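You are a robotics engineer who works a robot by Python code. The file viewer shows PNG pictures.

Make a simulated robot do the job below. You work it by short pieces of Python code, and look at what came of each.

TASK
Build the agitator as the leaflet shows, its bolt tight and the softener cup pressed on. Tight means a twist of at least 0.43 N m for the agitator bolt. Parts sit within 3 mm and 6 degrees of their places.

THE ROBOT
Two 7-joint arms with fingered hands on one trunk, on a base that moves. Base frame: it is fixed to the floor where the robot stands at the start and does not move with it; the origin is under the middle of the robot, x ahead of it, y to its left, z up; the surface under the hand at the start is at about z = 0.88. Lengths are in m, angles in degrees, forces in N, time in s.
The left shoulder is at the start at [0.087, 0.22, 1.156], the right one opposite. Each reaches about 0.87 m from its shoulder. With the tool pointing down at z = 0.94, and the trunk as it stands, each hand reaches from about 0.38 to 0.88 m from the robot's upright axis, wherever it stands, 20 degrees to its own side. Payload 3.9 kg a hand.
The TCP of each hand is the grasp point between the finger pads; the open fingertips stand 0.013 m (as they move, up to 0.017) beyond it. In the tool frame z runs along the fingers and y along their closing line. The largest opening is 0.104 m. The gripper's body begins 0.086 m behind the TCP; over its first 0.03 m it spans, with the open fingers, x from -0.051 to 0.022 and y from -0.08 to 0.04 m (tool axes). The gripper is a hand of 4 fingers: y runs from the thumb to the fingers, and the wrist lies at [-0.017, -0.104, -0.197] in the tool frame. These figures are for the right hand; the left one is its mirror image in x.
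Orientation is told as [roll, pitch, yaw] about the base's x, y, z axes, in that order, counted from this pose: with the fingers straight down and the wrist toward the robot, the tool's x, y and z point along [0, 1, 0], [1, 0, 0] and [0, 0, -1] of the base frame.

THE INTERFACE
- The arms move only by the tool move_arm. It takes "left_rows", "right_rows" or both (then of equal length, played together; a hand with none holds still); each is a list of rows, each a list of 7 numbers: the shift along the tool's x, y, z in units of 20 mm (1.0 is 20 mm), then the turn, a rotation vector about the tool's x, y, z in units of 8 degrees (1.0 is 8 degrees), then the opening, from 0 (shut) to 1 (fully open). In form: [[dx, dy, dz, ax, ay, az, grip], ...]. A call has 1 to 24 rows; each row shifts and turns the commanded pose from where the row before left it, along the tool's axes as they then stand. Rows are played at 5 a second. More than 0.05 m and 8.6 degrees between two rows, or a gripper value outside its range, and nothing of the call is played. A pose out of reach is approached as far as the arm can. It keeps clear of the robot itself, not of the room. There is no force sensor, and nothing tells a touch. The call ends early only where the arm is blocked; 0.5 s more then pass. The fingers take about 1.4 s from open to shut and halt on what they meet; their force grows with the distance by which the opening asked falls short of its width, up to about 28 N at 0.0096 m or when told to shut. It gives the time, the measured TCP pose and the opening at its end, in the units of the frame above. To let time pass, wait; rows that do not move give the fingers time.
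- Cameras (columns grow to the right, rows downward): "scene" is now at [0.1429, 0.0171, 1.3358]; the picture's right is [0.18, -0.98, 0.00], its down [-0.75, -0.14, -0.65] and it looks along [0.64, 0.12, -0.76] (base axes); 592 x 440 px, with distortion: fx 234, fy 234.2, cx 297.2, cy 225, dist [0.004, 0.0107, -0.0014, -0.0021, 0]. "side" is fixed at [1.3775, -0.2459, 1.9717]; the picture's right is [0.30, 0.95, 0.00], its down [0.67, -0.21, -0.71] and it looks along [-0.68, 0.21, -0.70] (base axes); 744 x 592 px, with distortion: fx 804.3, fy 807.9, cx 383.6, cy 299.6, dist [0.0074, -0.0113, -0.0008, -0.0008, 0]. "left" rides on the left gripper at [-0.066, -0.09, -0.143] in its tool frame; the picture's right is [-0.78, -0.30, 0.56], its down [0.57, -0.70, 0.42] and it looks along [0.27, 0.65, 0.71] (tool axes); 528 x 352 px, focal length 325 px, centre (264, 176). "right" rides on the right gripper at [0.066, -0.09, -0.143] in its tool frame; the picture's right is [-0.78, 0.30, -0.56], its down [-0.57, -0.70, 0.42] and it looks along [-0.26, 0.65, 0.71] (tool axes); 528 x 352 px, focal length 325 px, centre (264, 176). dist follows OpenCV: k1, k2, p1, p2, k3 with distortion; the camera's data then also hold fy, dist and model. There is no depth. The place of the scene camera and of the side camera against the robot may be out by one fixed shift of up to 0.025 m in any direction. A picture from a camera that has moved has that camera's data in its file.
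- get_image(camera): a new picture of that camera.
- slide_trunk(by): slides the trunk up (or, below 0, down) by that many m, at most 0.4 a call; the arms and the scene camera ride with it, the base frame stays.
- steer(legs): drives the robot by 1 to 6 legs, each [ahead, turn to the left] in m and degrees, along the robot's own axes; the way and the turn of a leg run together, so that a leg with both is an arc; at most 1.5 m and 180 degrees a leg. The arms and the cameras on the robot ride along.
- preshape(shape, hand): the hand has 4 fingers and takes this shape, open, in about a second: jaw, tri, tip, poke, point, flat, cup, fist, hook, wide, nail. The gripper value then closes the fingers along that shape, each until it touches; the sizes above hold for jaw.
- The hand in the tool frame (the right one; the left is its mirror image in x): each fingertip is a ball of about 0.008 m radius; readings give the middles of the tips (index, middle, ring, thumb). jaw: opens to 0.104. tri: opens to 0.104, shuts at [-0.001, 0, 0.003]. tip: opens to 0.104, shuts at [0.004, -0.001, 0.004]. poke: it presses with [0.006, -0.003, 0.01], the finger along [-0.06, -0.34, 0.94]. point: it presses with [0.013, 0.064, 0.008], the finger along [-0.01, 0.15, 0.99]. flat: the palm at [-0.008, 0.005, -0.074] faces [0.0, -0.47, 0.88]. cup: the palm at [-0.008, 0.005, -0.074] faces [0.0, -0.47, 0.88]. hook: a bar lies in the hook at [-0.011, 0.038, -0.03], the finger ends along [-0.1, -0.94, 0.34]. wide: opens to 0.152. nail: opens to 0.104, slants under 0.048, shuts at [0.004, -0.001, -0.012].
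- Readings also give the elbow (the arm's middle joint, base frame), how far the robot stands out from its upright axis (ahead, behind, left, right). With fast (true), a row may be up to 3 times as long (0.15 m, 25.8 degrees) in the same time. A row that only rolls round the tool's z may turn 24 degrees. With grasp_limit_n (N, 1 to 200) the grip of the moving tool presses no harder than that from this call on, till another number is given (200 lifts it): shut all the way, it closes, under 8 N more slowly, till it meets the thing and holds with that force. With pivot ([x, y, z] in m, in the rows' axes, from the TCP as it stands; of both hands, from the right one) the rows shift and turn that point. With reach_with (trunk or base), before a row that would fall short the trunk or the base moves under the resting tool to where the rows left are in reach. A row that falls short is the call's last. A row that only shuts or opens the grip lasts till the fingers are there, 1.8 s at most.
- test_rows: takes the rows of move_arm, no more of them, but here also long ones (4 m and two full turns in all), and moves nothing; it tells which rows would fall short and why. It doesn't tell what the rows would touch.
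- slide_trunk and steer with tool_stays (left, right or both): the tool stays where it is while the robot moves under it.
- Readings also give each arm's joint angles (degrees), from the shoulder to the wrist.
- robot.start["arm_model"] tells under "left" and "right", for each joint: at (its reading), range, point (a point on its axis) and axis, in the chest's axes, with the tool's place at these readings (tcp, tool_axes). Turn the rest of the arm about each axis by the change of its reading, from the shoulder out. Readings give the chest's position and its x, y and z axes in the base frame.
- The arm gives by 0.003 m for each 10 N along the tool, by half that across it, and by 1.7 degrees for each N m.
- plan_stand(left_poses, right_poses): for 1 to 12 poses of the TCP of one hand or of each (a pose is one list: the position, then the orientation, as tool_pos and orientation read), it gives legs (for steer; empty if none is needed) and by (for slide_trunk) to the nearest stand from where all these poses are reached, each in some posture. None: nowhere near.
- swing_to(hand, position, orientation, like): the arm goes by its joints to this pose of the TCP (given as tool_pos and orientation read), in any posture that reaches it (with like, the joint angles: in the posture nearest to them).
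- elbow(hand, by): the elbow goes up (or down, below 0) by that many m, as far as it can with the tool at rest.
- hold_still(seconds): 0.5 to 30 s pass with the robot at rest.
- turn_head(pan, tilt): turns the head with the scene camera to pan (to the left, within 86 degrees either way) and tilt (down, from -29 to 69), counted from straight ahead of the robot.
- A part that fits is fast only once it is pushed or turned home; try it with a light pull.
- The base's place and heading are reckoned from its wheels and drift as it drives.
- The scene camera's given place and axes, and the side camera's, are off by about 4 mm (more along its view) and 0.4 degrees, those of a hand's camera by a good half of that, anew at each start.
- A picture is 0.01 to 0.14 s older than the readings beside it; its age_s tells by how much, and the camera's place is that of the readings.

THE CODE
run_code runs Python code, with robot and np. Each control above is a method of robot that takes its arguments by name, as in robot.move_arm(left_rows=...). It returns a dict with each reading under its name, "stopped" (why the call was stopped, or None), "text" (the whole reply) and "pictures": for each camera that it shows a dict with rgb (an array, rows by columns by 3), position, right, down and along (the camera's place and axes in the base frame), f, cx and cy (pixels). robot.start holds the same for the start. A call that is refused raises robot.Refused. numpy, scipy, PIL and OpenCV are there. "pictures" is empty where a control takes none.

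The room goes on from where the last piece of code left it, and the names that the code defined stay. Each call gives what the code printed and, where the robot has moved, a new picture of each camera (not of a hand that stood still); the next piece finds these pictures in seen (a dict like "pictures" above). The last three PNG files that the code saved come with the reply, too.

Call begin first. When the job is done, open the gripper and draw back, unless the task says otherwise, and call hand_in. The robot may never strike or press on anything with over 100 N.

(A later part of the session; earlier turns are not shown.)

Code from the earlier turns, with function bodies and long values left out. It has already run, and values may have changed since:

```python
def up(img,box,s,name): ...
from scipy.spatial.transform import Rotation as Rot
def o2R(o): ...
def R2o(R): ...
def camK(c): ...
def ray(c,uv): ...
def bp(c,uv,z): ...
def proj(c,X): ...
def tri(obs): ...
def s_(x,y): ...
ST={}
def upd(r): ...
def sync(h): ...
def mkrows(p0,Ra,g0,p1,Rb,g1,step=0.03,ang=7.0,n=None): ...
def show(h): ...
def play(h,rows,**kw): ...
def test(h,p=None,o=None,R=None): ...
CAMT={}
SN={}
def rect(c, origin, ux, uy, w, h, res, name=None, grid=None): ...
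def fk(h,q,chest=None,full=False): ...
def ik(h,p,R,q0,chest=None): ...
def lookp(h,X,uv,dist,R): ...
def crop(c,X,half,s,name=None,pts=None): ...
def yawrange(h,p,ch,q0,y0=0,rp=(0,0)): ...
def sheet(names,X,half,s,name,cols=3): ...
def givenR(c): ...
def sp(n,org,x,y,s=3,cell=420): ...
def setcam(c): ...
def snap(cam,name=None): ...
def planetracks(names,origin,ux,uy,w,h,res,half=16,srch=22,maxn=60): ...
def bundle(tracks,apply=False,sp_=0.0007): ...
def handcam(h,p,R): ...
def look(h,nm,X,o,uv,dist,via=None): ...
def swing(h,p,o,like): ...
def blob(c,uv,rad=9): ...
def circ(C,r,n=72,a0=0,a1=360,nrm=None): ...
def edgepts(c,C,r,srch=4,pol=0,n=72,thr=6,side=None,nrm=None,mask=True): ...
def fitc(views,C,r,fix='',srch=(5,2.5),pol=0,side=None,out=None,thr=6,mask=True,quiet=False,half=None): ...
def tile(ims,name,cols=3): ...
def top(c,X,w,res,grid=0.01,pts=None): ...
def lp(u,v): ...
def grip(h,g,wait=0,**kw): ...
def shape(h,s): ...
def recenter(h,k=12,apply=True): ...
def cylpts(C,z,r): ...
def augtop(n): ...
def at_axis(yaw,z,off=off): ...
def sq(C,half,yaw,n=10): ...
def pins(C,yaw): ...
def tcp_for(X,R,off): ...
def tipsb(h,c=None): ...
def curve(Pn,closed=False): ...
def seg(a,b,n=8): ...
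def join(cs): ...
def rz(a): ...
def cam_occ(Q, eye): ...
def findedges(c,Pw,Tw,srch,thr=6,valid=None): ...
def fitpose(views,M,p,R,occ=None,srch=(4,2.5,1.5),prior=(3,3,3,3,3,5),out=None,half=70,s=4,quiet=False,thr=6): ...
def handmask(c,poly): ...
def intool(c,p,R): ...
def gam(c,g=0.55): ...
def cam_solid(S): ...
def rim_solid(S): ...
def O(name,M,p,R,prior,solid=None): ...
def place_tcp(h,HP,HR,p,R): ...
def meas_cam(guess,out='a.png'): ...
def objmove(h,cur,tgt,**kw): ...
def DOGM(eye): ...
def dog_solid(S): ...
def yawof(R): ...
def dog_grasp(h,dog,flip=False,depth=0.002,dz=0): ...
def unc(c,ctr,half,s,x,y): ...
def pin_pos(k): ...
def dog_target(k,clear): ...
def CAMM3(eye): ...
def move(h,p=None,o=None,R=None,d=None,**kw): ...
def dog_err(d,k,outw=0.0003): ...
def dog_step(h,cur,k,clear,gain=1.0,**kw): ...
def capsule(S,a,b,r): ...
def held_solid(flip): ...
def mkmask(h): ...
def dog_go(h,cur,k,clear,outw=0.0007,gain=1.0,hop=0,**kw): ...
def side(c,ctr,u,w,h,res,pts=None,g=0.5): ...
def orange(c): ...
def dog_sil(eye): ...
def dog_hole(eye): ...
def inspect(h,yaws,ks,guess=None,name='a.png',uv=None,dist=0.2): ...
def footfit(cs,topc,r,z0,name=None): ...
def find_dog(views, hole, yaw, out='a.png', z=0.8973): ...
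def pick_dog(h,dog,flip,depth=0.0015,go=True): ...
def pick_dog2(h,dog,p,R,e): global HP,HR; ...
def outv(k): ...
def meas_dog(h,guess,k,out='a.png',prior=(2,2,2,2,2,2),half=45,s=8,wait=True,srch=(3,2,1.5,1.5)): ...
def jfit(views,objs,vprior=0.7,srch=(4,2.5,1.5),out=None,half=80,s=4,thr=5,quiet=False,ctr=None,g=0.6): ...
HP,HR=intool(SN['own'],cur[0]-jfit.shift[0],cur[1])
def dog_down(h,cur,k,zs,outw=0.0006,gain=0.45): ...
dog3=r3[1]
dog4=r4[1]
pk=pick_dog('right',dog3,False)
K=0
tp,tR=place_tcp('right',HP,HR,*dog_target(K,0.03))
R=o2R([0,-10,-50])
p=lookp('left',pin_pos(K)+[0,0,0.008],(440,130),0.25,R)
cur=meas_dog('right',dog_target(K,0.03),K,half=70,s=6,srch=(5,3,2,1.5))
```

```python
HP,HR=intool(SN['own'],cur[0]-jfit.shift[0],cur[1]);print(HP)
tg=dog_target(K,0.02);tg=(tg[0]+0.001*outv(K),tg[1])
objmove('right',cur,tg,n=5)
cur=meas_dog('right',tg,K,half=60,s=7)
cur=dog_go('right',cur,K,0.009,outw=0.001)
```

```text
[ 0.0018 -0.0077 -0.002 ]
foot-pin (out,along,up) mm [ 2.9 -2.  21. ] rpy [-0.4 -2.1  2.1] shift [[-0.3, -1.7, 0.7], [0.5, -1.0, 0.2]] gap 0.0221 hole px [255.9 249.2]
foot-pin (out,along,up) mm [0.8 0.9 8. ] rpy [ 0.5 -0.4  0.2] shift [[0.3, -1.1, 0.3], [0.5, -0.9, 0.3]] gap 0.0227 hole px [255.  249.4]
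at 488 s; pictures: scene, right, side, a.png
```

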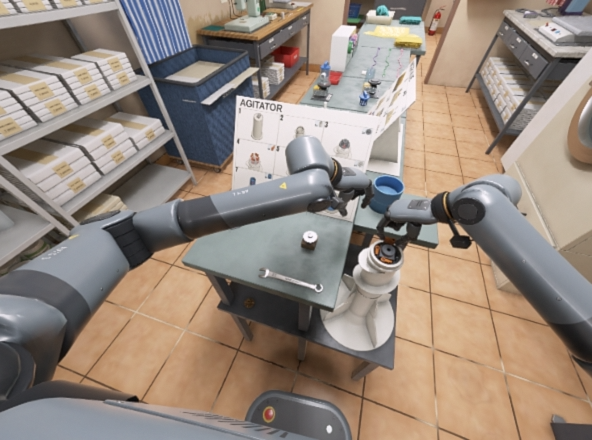

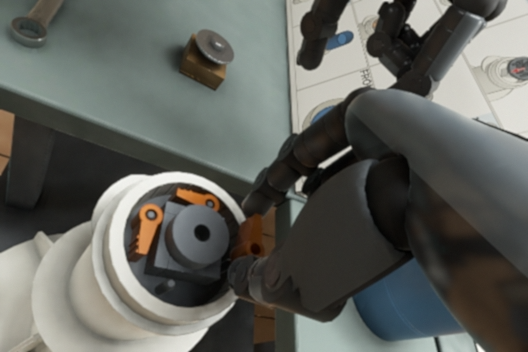

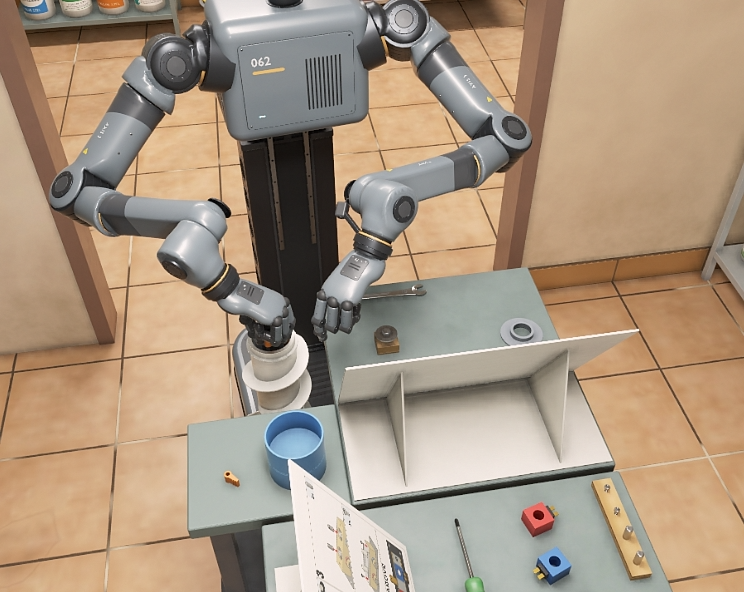

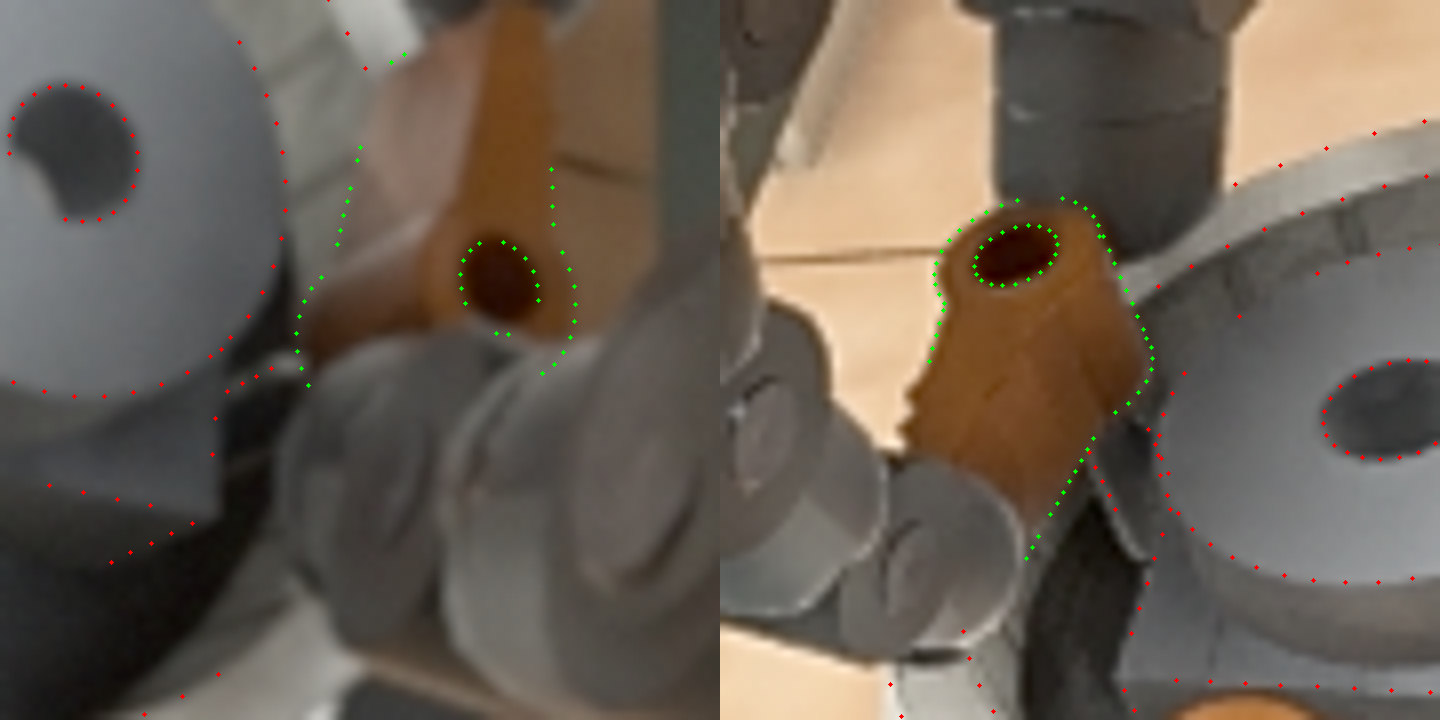

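```python
cur=dog_go('right',cur,K,0.0045,outw=0.0007,gain=0.6)
cur=dog_go('right',cur,K,0.0015,outw=0.0007,gain=0.6)
```

```text
foot-pin (out,along,up) mm [0.6 0.2 4.8] rpy [ 1.3 -1.5 -0.7] shift [[0.2, -1.6, 0.1], [0.6, -0.9, 0.3]] gap 0.0227 hole px [255.  248.6]
foot-pin (out,along,up) mm [0.2 1.2 1.5] rpy [ 1.7 -1.3 -0.3] shift [[0.1, -0.8, -0.1], [0.6, -0.9, 0.3]] gap 0.0227 hole px [255.  248.6]
at 492 s; pictures: scene, right, side, a.png
```

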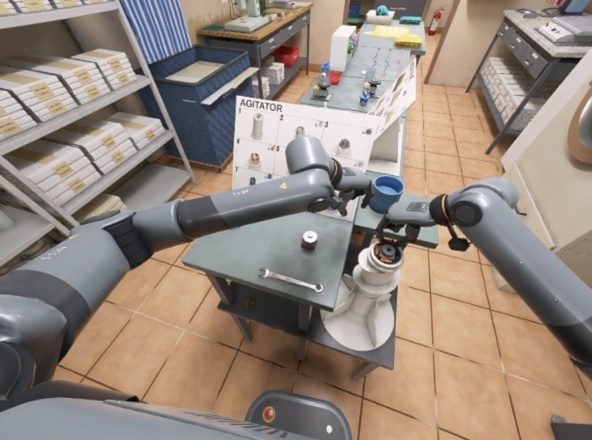

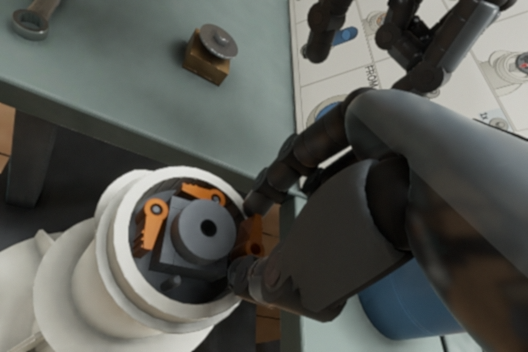

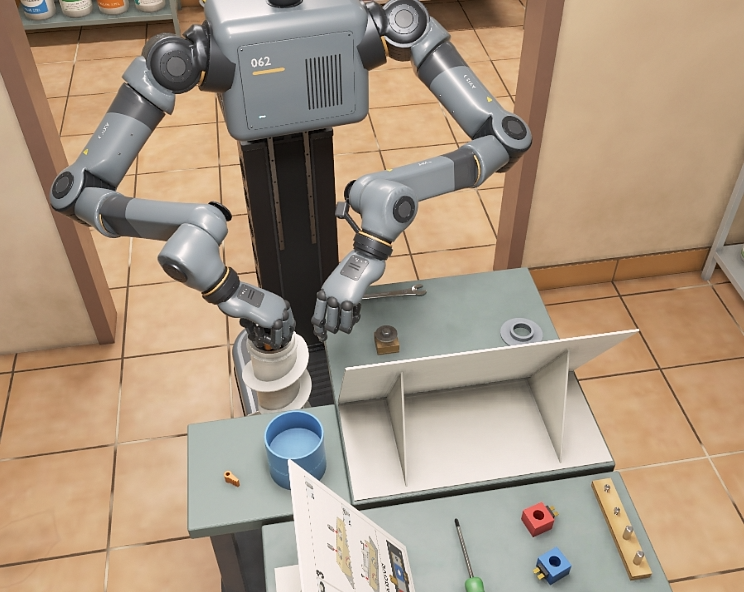

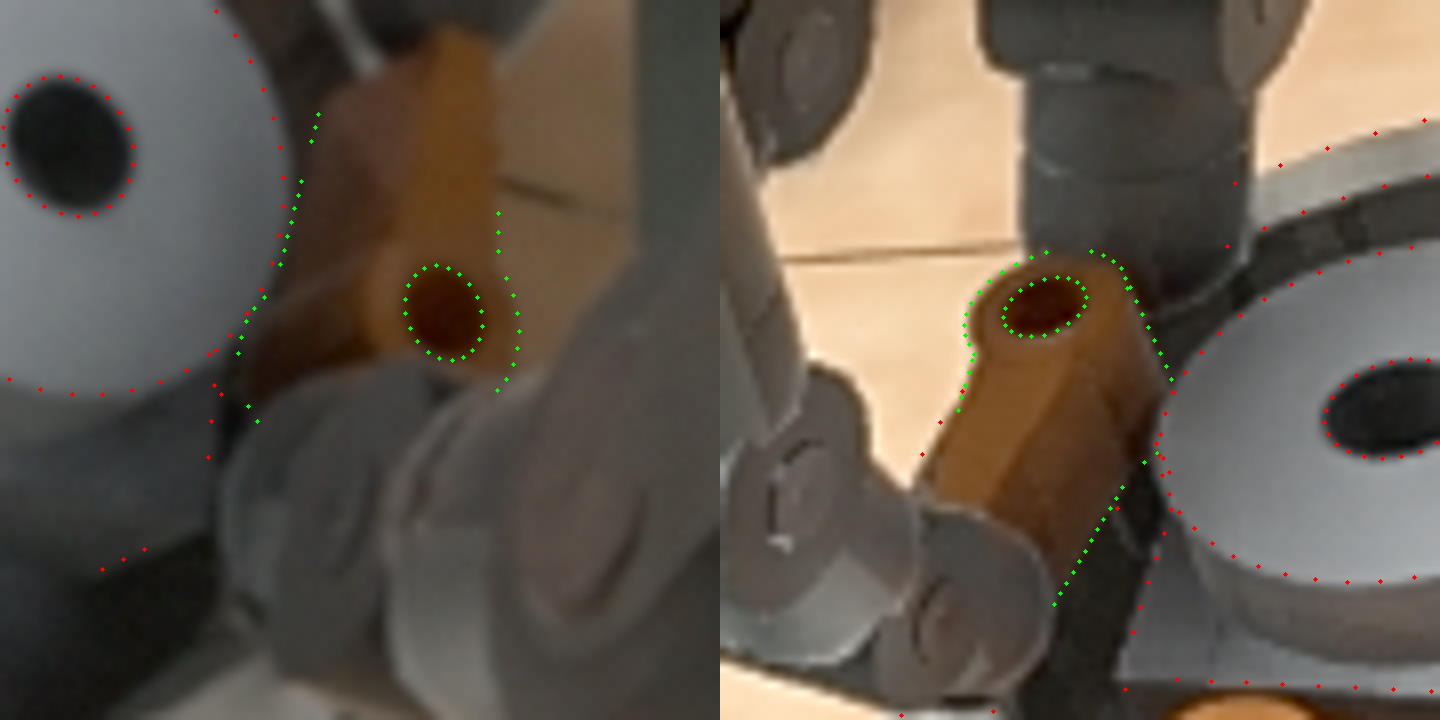

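```python
cur=dog_go('right',cur,K,0.0008,outw=0.0007,gain=0.7,srch=(4,3,2,1.5,1.5))
```

```text
foot-pin (out,along,up) mm [ 0.7 -0.   0.9] rpy [ 2.  -0.5 -0.3] shift [[0.6, -0.9, 0.3], [0.6, -1.1, 0.2]] gap 0.0227 hole px [255.  248.5]
at 493 s; pictures: scene, side, a.png
```

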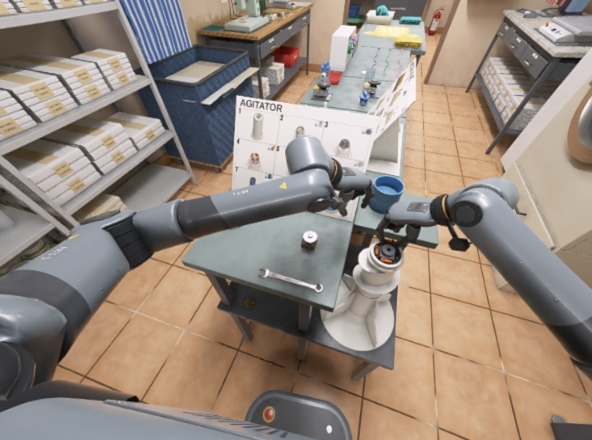

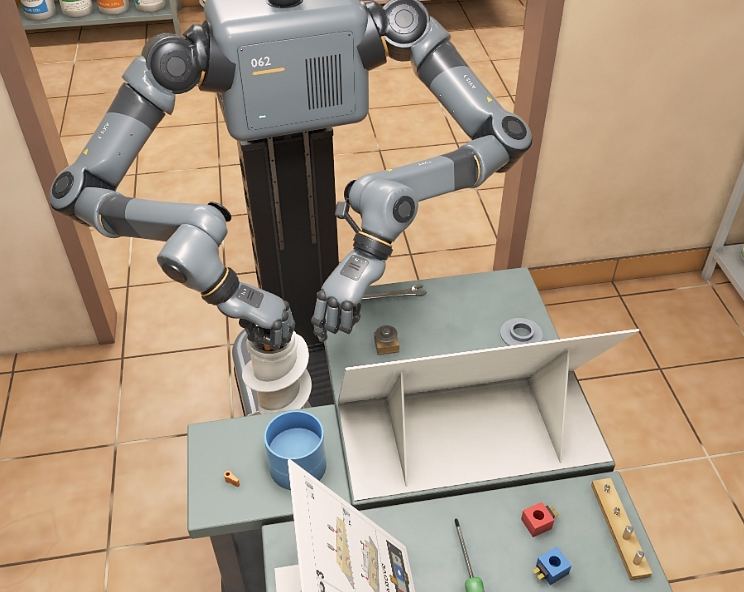

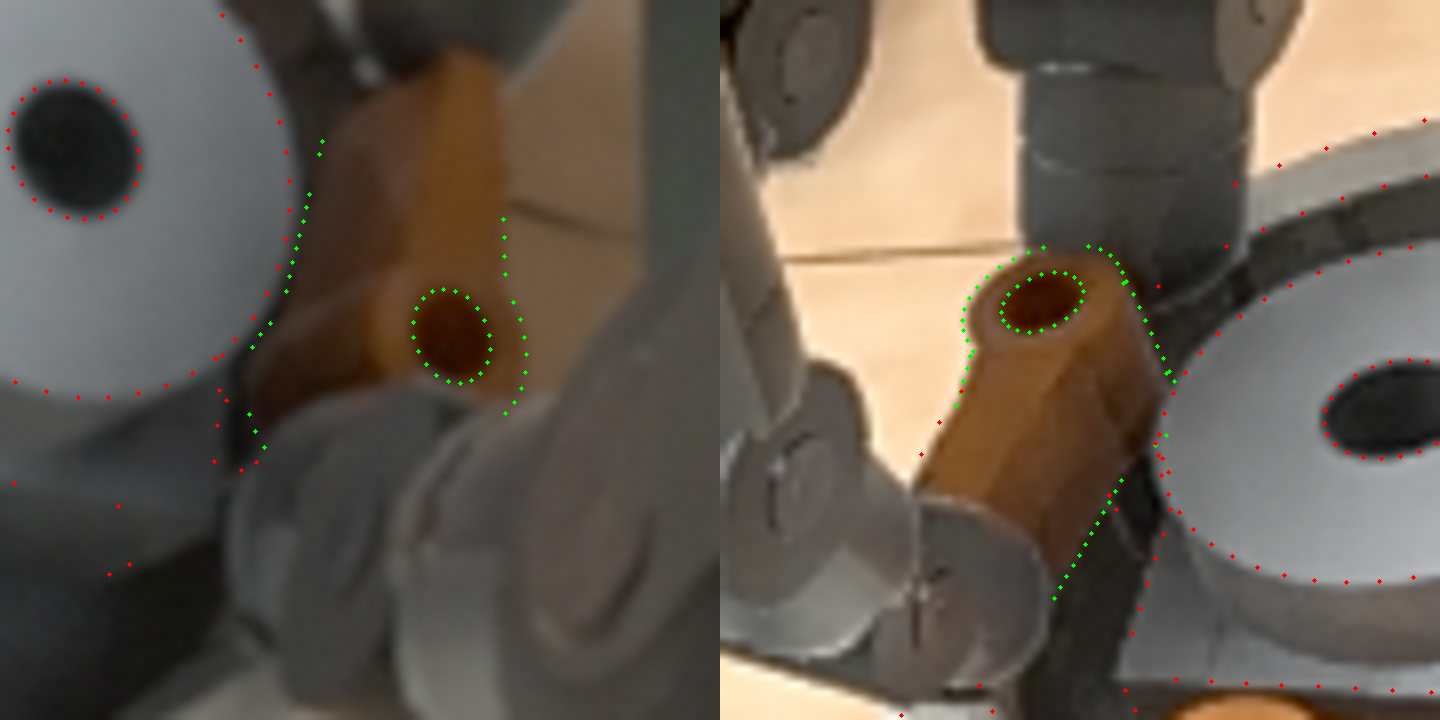

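```python
cur=dog_down('right',cur,K,[-0.0005,-0.0018,-0.003])
```

```text
foot-pin (out,along,up) mm [ 0.7  0.1 -0.2] rpy [ 2.8 -1.  -0.7] shift [[0.2, -0.7, -0.1], [0.6, -1.0, 0.2]] gap 0.0227 hole px [255.  248.5]
foot-pin (out,along,up) mm [ 0.5  0.  -1.4] rpy [ 3.8 -0.9 -1.2] shift [[0.6, -1.2, 0.1], [0.6, -1.0, 0.3]] gap 0.0227 hole px [255.3 248.4]
foot-pin (out,along,up) mm [ 0.5 -0.6 -2.9] rpy [ 1.5  0.4 -0.1] shift [[-0.2, -0.9, 0.2], [0.4, -1.0, 0.3]] gap 0.0226 hole px [256.1 248.6]
at 496 s; pictures: scene, right, side, a.png
```

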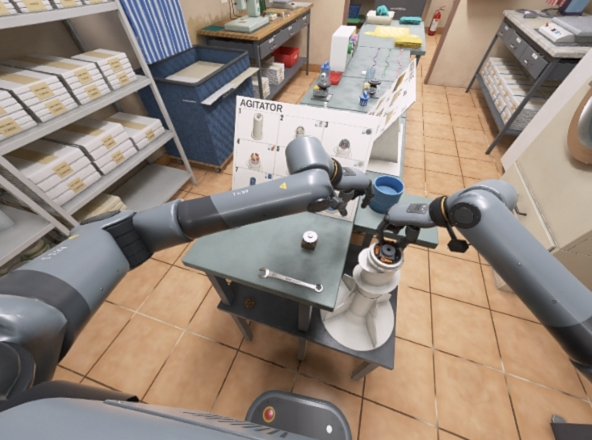

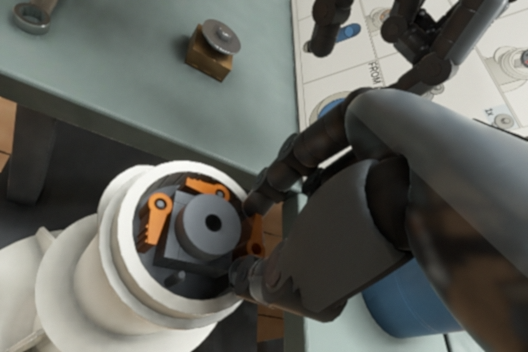

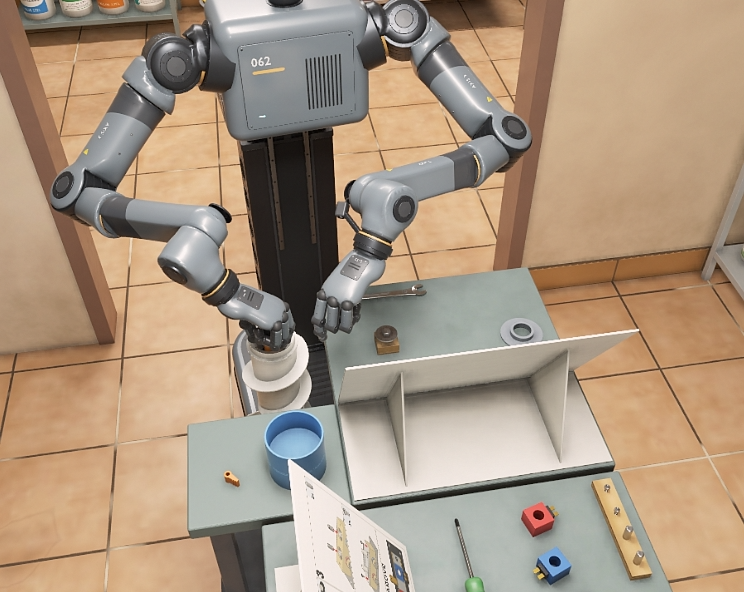

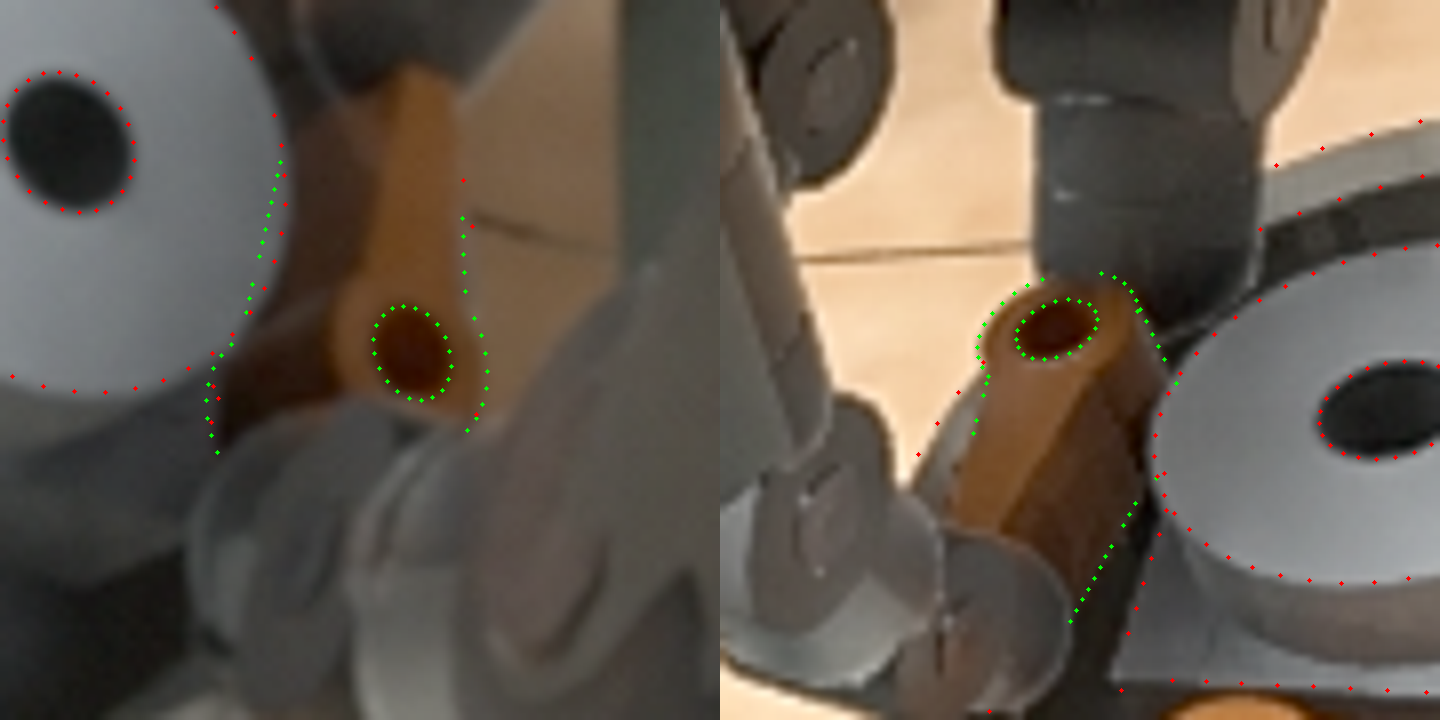

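```python
move('right',d=[0,0,-0.0016],n=3,learn=False)
cur=meas_dog('right',(cur[0]-[0,0,0.0016],cur[1]),K)
grip('right',0.335,2)
snap('left','rel')
move('right',d=[0,0,0.04],step=0.006,learn=False)
snap('left','rel2');snap('right','rel3')
tile([crop(gam(SN[n],0.7),pin_pos(K),60,5) for n in('rel','rel2','rel3')],'b.png')
```

```text
foot-pin (out,along,up) mm [ 0.1 -0.3 -3. ] rpy [4.1 0.3 2.1] shift [[-0.4, -0.7, 1.1], [-0.8, -0.9, 0.3]] gap 0.0228 hole px [257.  248.6]
at 501 s; pictures: scene, right, side, a.png, b.png
```

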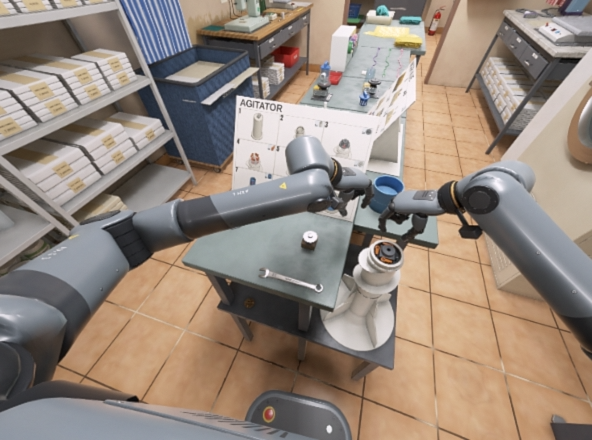

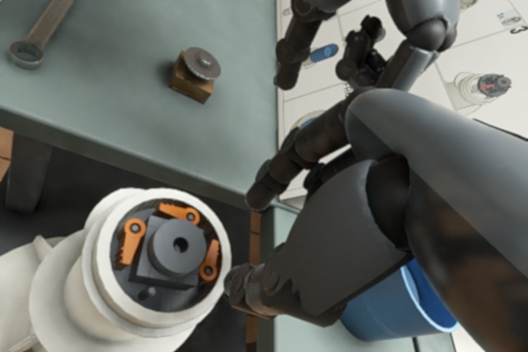

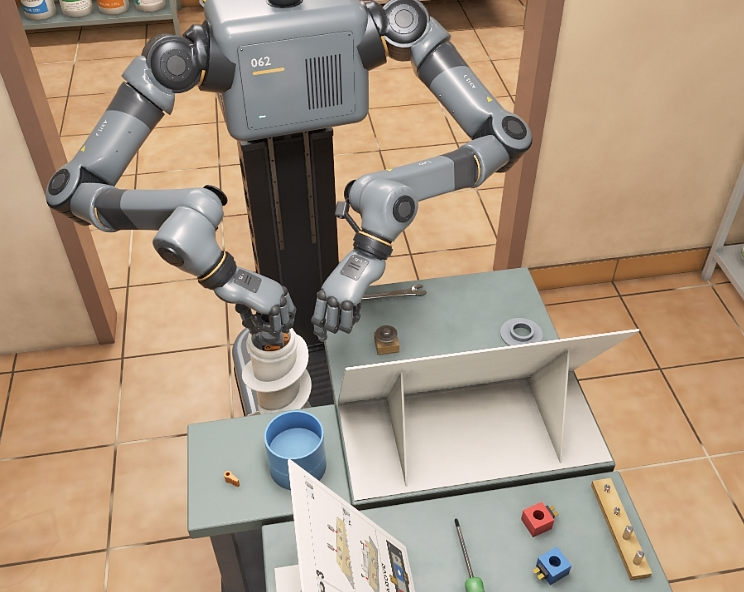

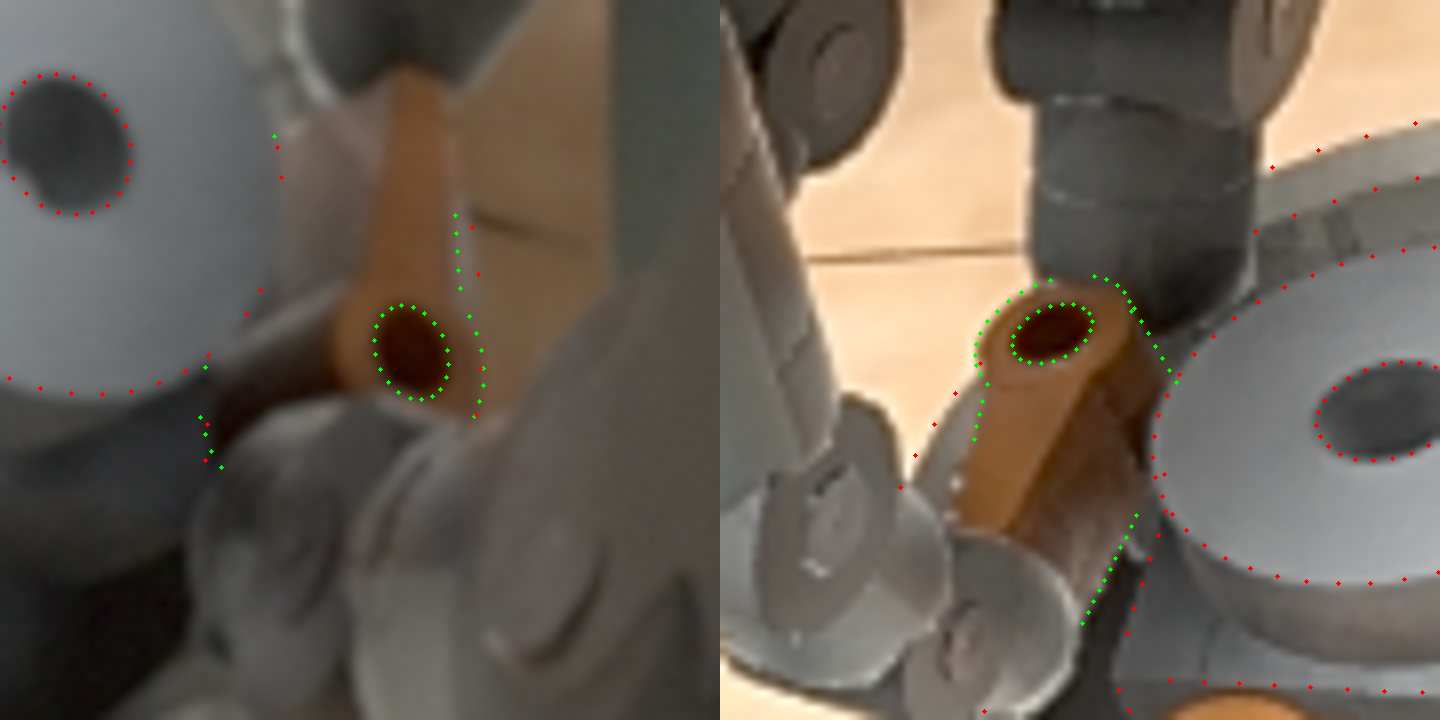

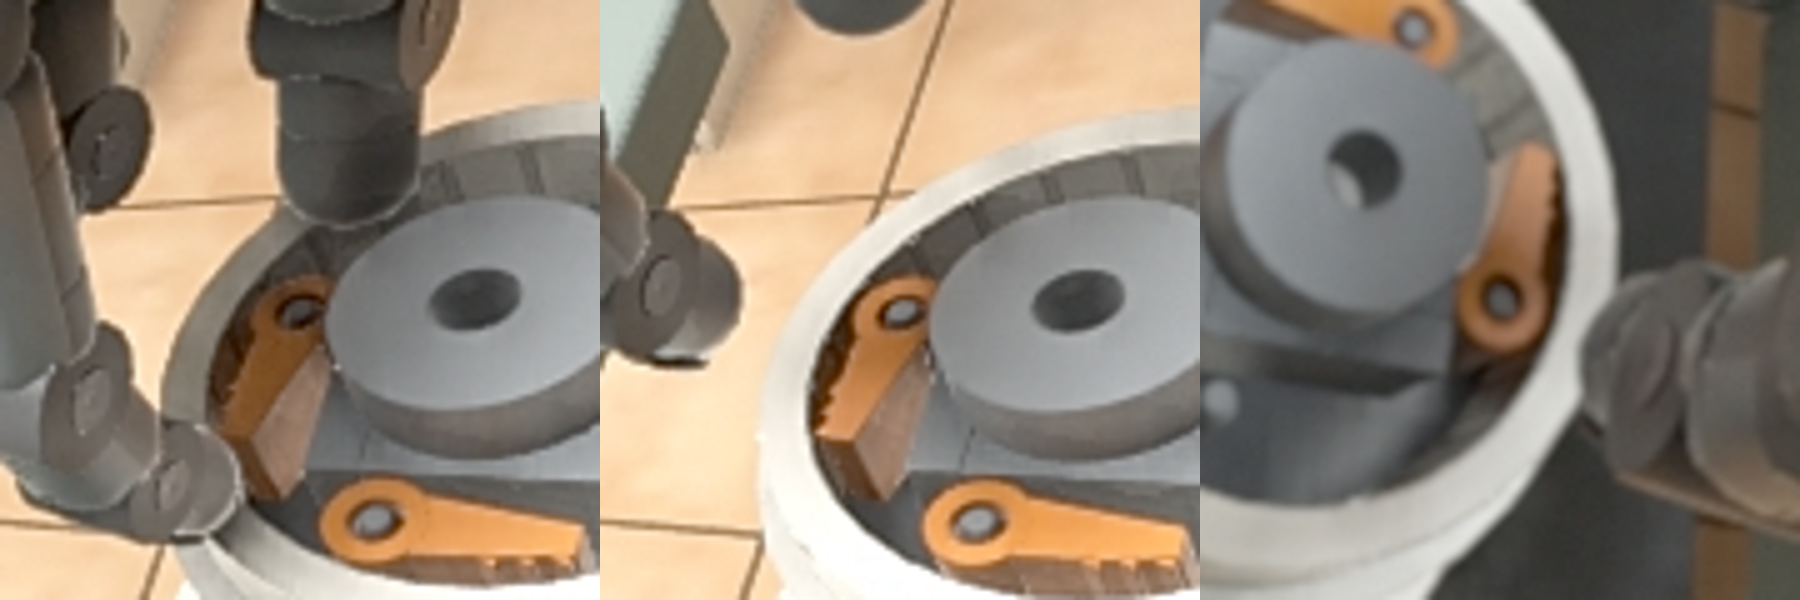

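```python
move('right',d=[0.0,-0.04,0.04],step=0.015)
move('right',p=[0.50,-0.36,1.04],o=[0,0,30])
print(ST['right']['q'])
move('left',d=[0,0,0.02])
res=inspect('left',[-90,-20],[0,1,2])
```

```text
[22.7, 60.5, -6.6, 102.2, 71.7, -74.3, -8.0]
dog 0 top - pin top mm [ 0.4  0.2 -0.5] rpy vs nominal [ 0.   0.5 -5.2]
dog 1 top - pin top mm [ 0.1  0.6 -0.3] rpy vs nominal [0.1 0.2 1.4]
dog 2 top - pin top mm [ 0.  -0.1 -0.3] rpy vs nominal [-0.2 -0.2  2.6]
cam [ 0.4034 -0.1576  0.9505] -7.306636557681205 rim [ 0.4029 -0.1578  0.9384] [[0.001, -0.0, 0.0008], [0.0007, -0.0014, -0.0004]]
at 510 s; pictures: scene, right, left, side, a.png, b.png
```

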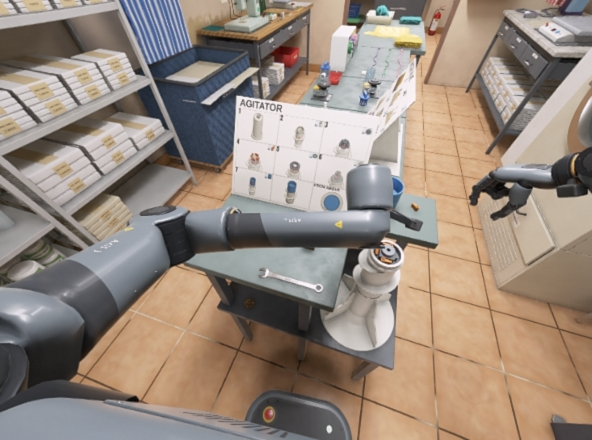

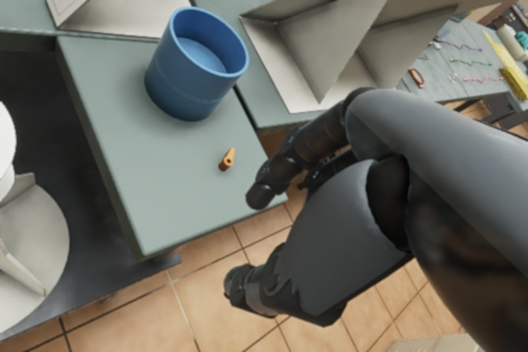

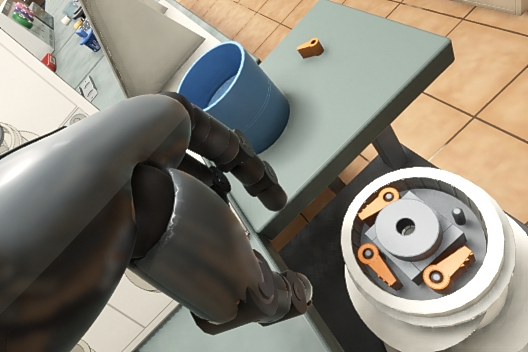

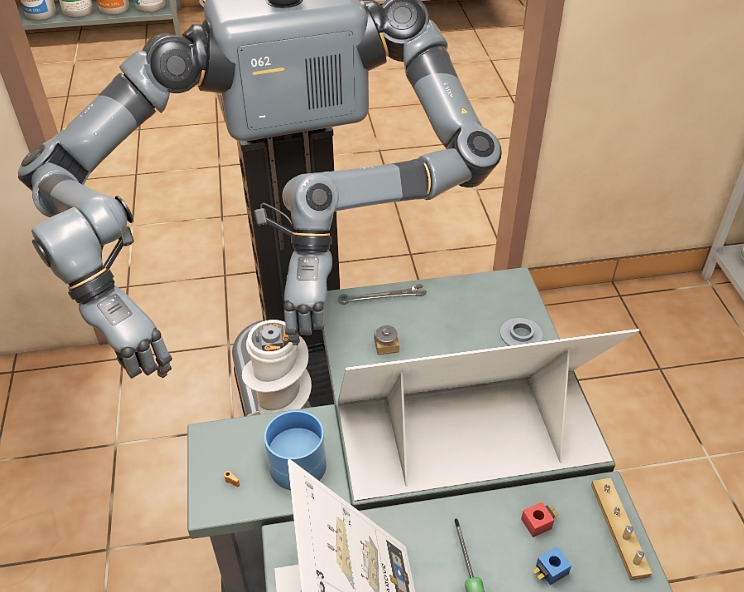

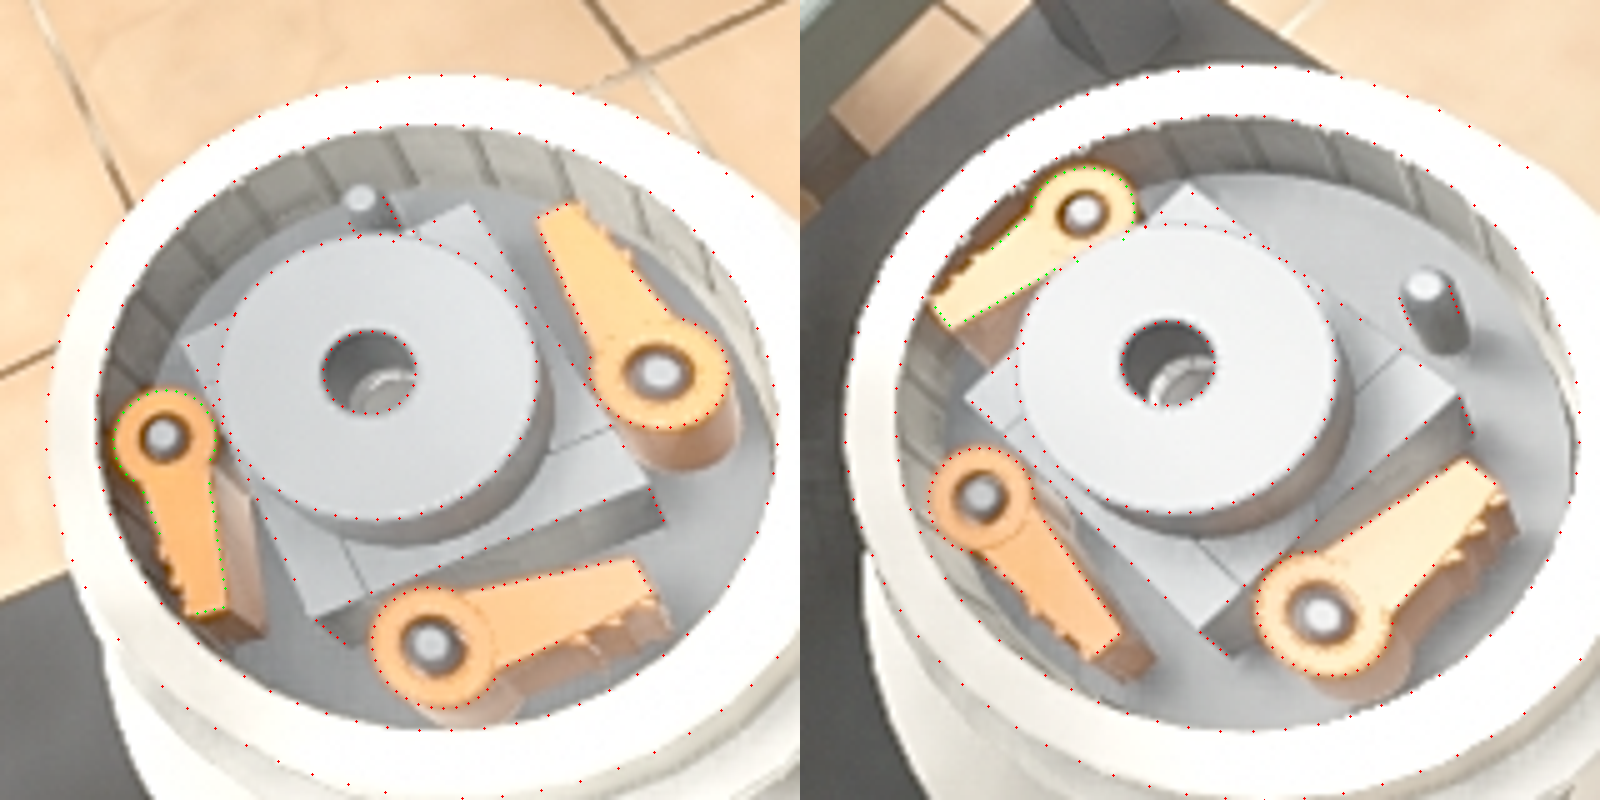

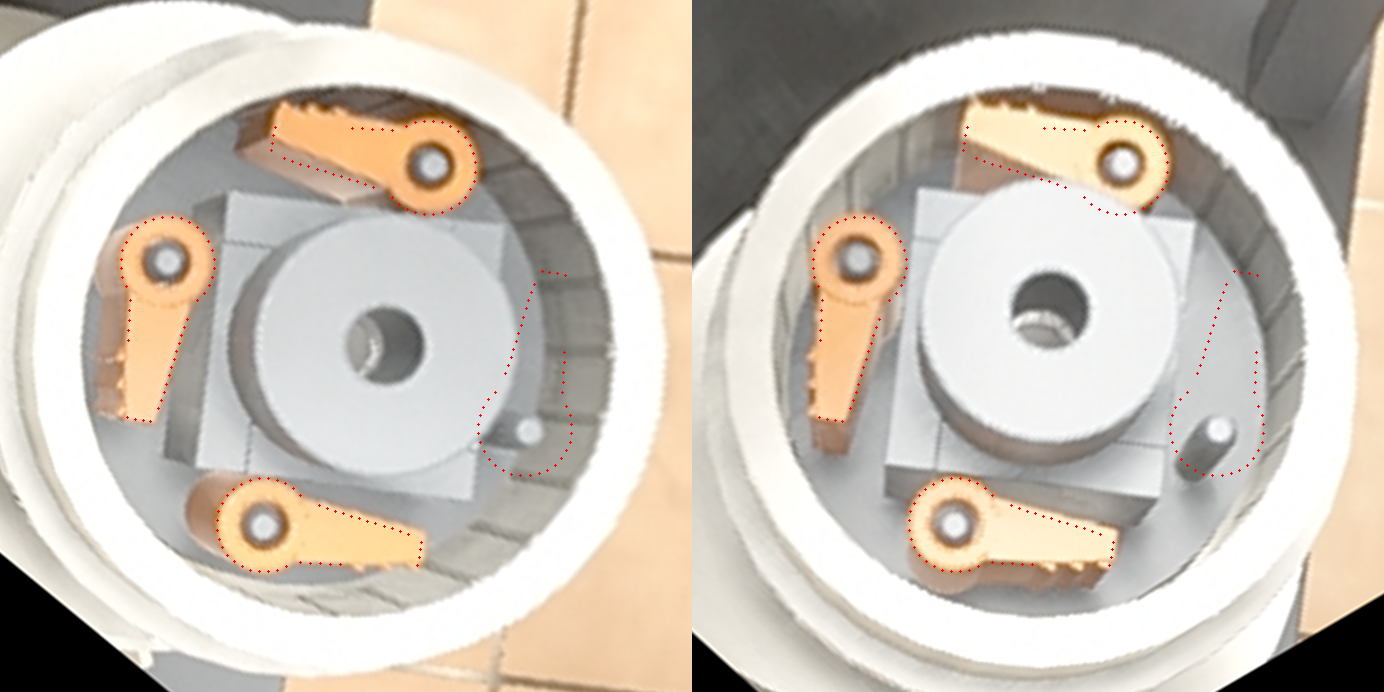

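```python
RIM=res[-1][0]
move('left',d=[0,0.05,0.05]);move('left',p=[0.44,0.05,1.08],o=[0,0,-70])
pk=pick_dog('right',dog4,False)
```

```text
grasp [ 0.6409 -0.2759  0.8974] [ 0.     -2.     27.7517]
dog [ 0.6331 -0.2768  0.8973] rpy [-0.  -0.  38.7] n [46, 20]
view shifts [[0.5, 0.6, 0.6]]
hand error mm [0.5684 0.5594 0.8385] [[ 0.0086  0.0237  0.005 ]
 [ 0.0006 -0.0258  0.003 ]]
at 518 s; pictures: scene, right, left, side, a.png
```

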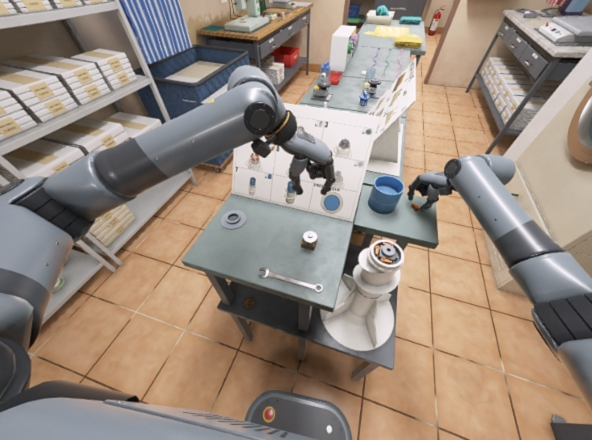

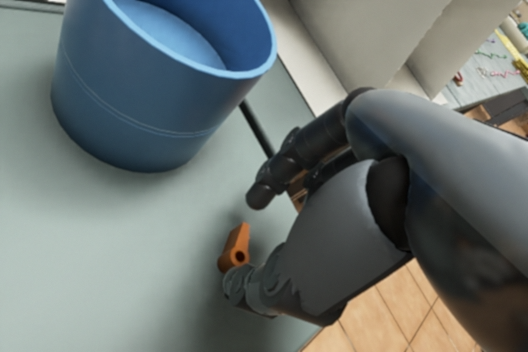

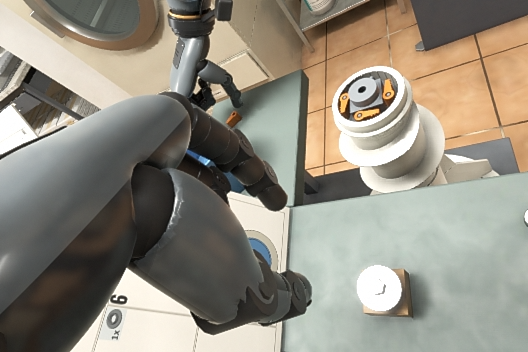

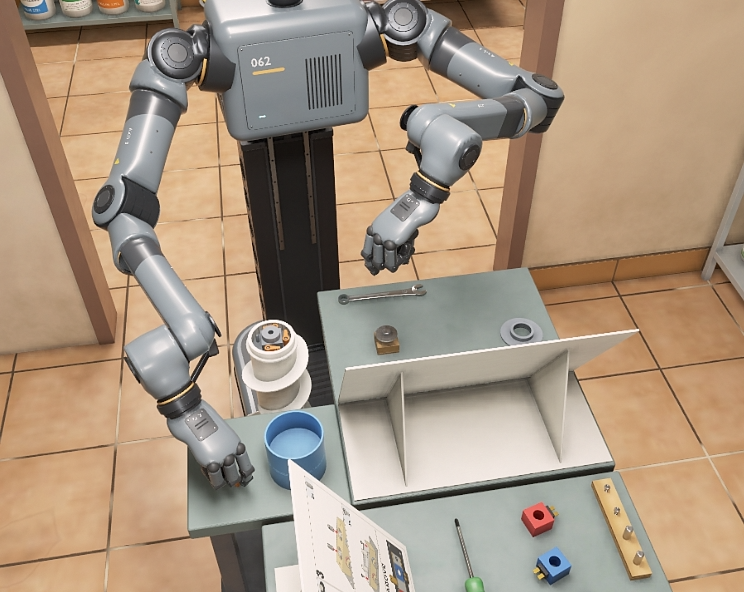

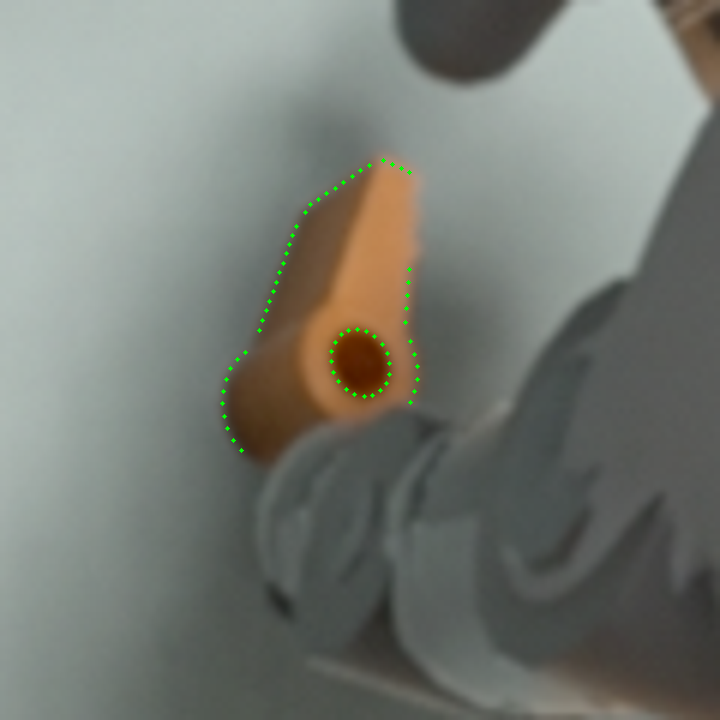

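```python
p_,R_,e_=pk
pick_dog2('right',dog4,p_,R_,e_-np.array([0,0,0.0014]))
print(Rot.from_matrix(rz(yawof(dog4[1])).T@SN['pk3']['mR']@HR).as_euler('xyz',degrees=True))
```

```text
0.0229
0.023
dog [ 0.6337 -0.2777  0.9208] rpy [ 0.3  1.  40.1] n [39, 20]
view shifts [[-0.0, 0.0, 0.0]]
HP [ 0.0026 -0.0072  0.0006]
[0.3496 0.9772 1.0738]
at 525 s; pictures: scene, right, side, a.png, b.png
```

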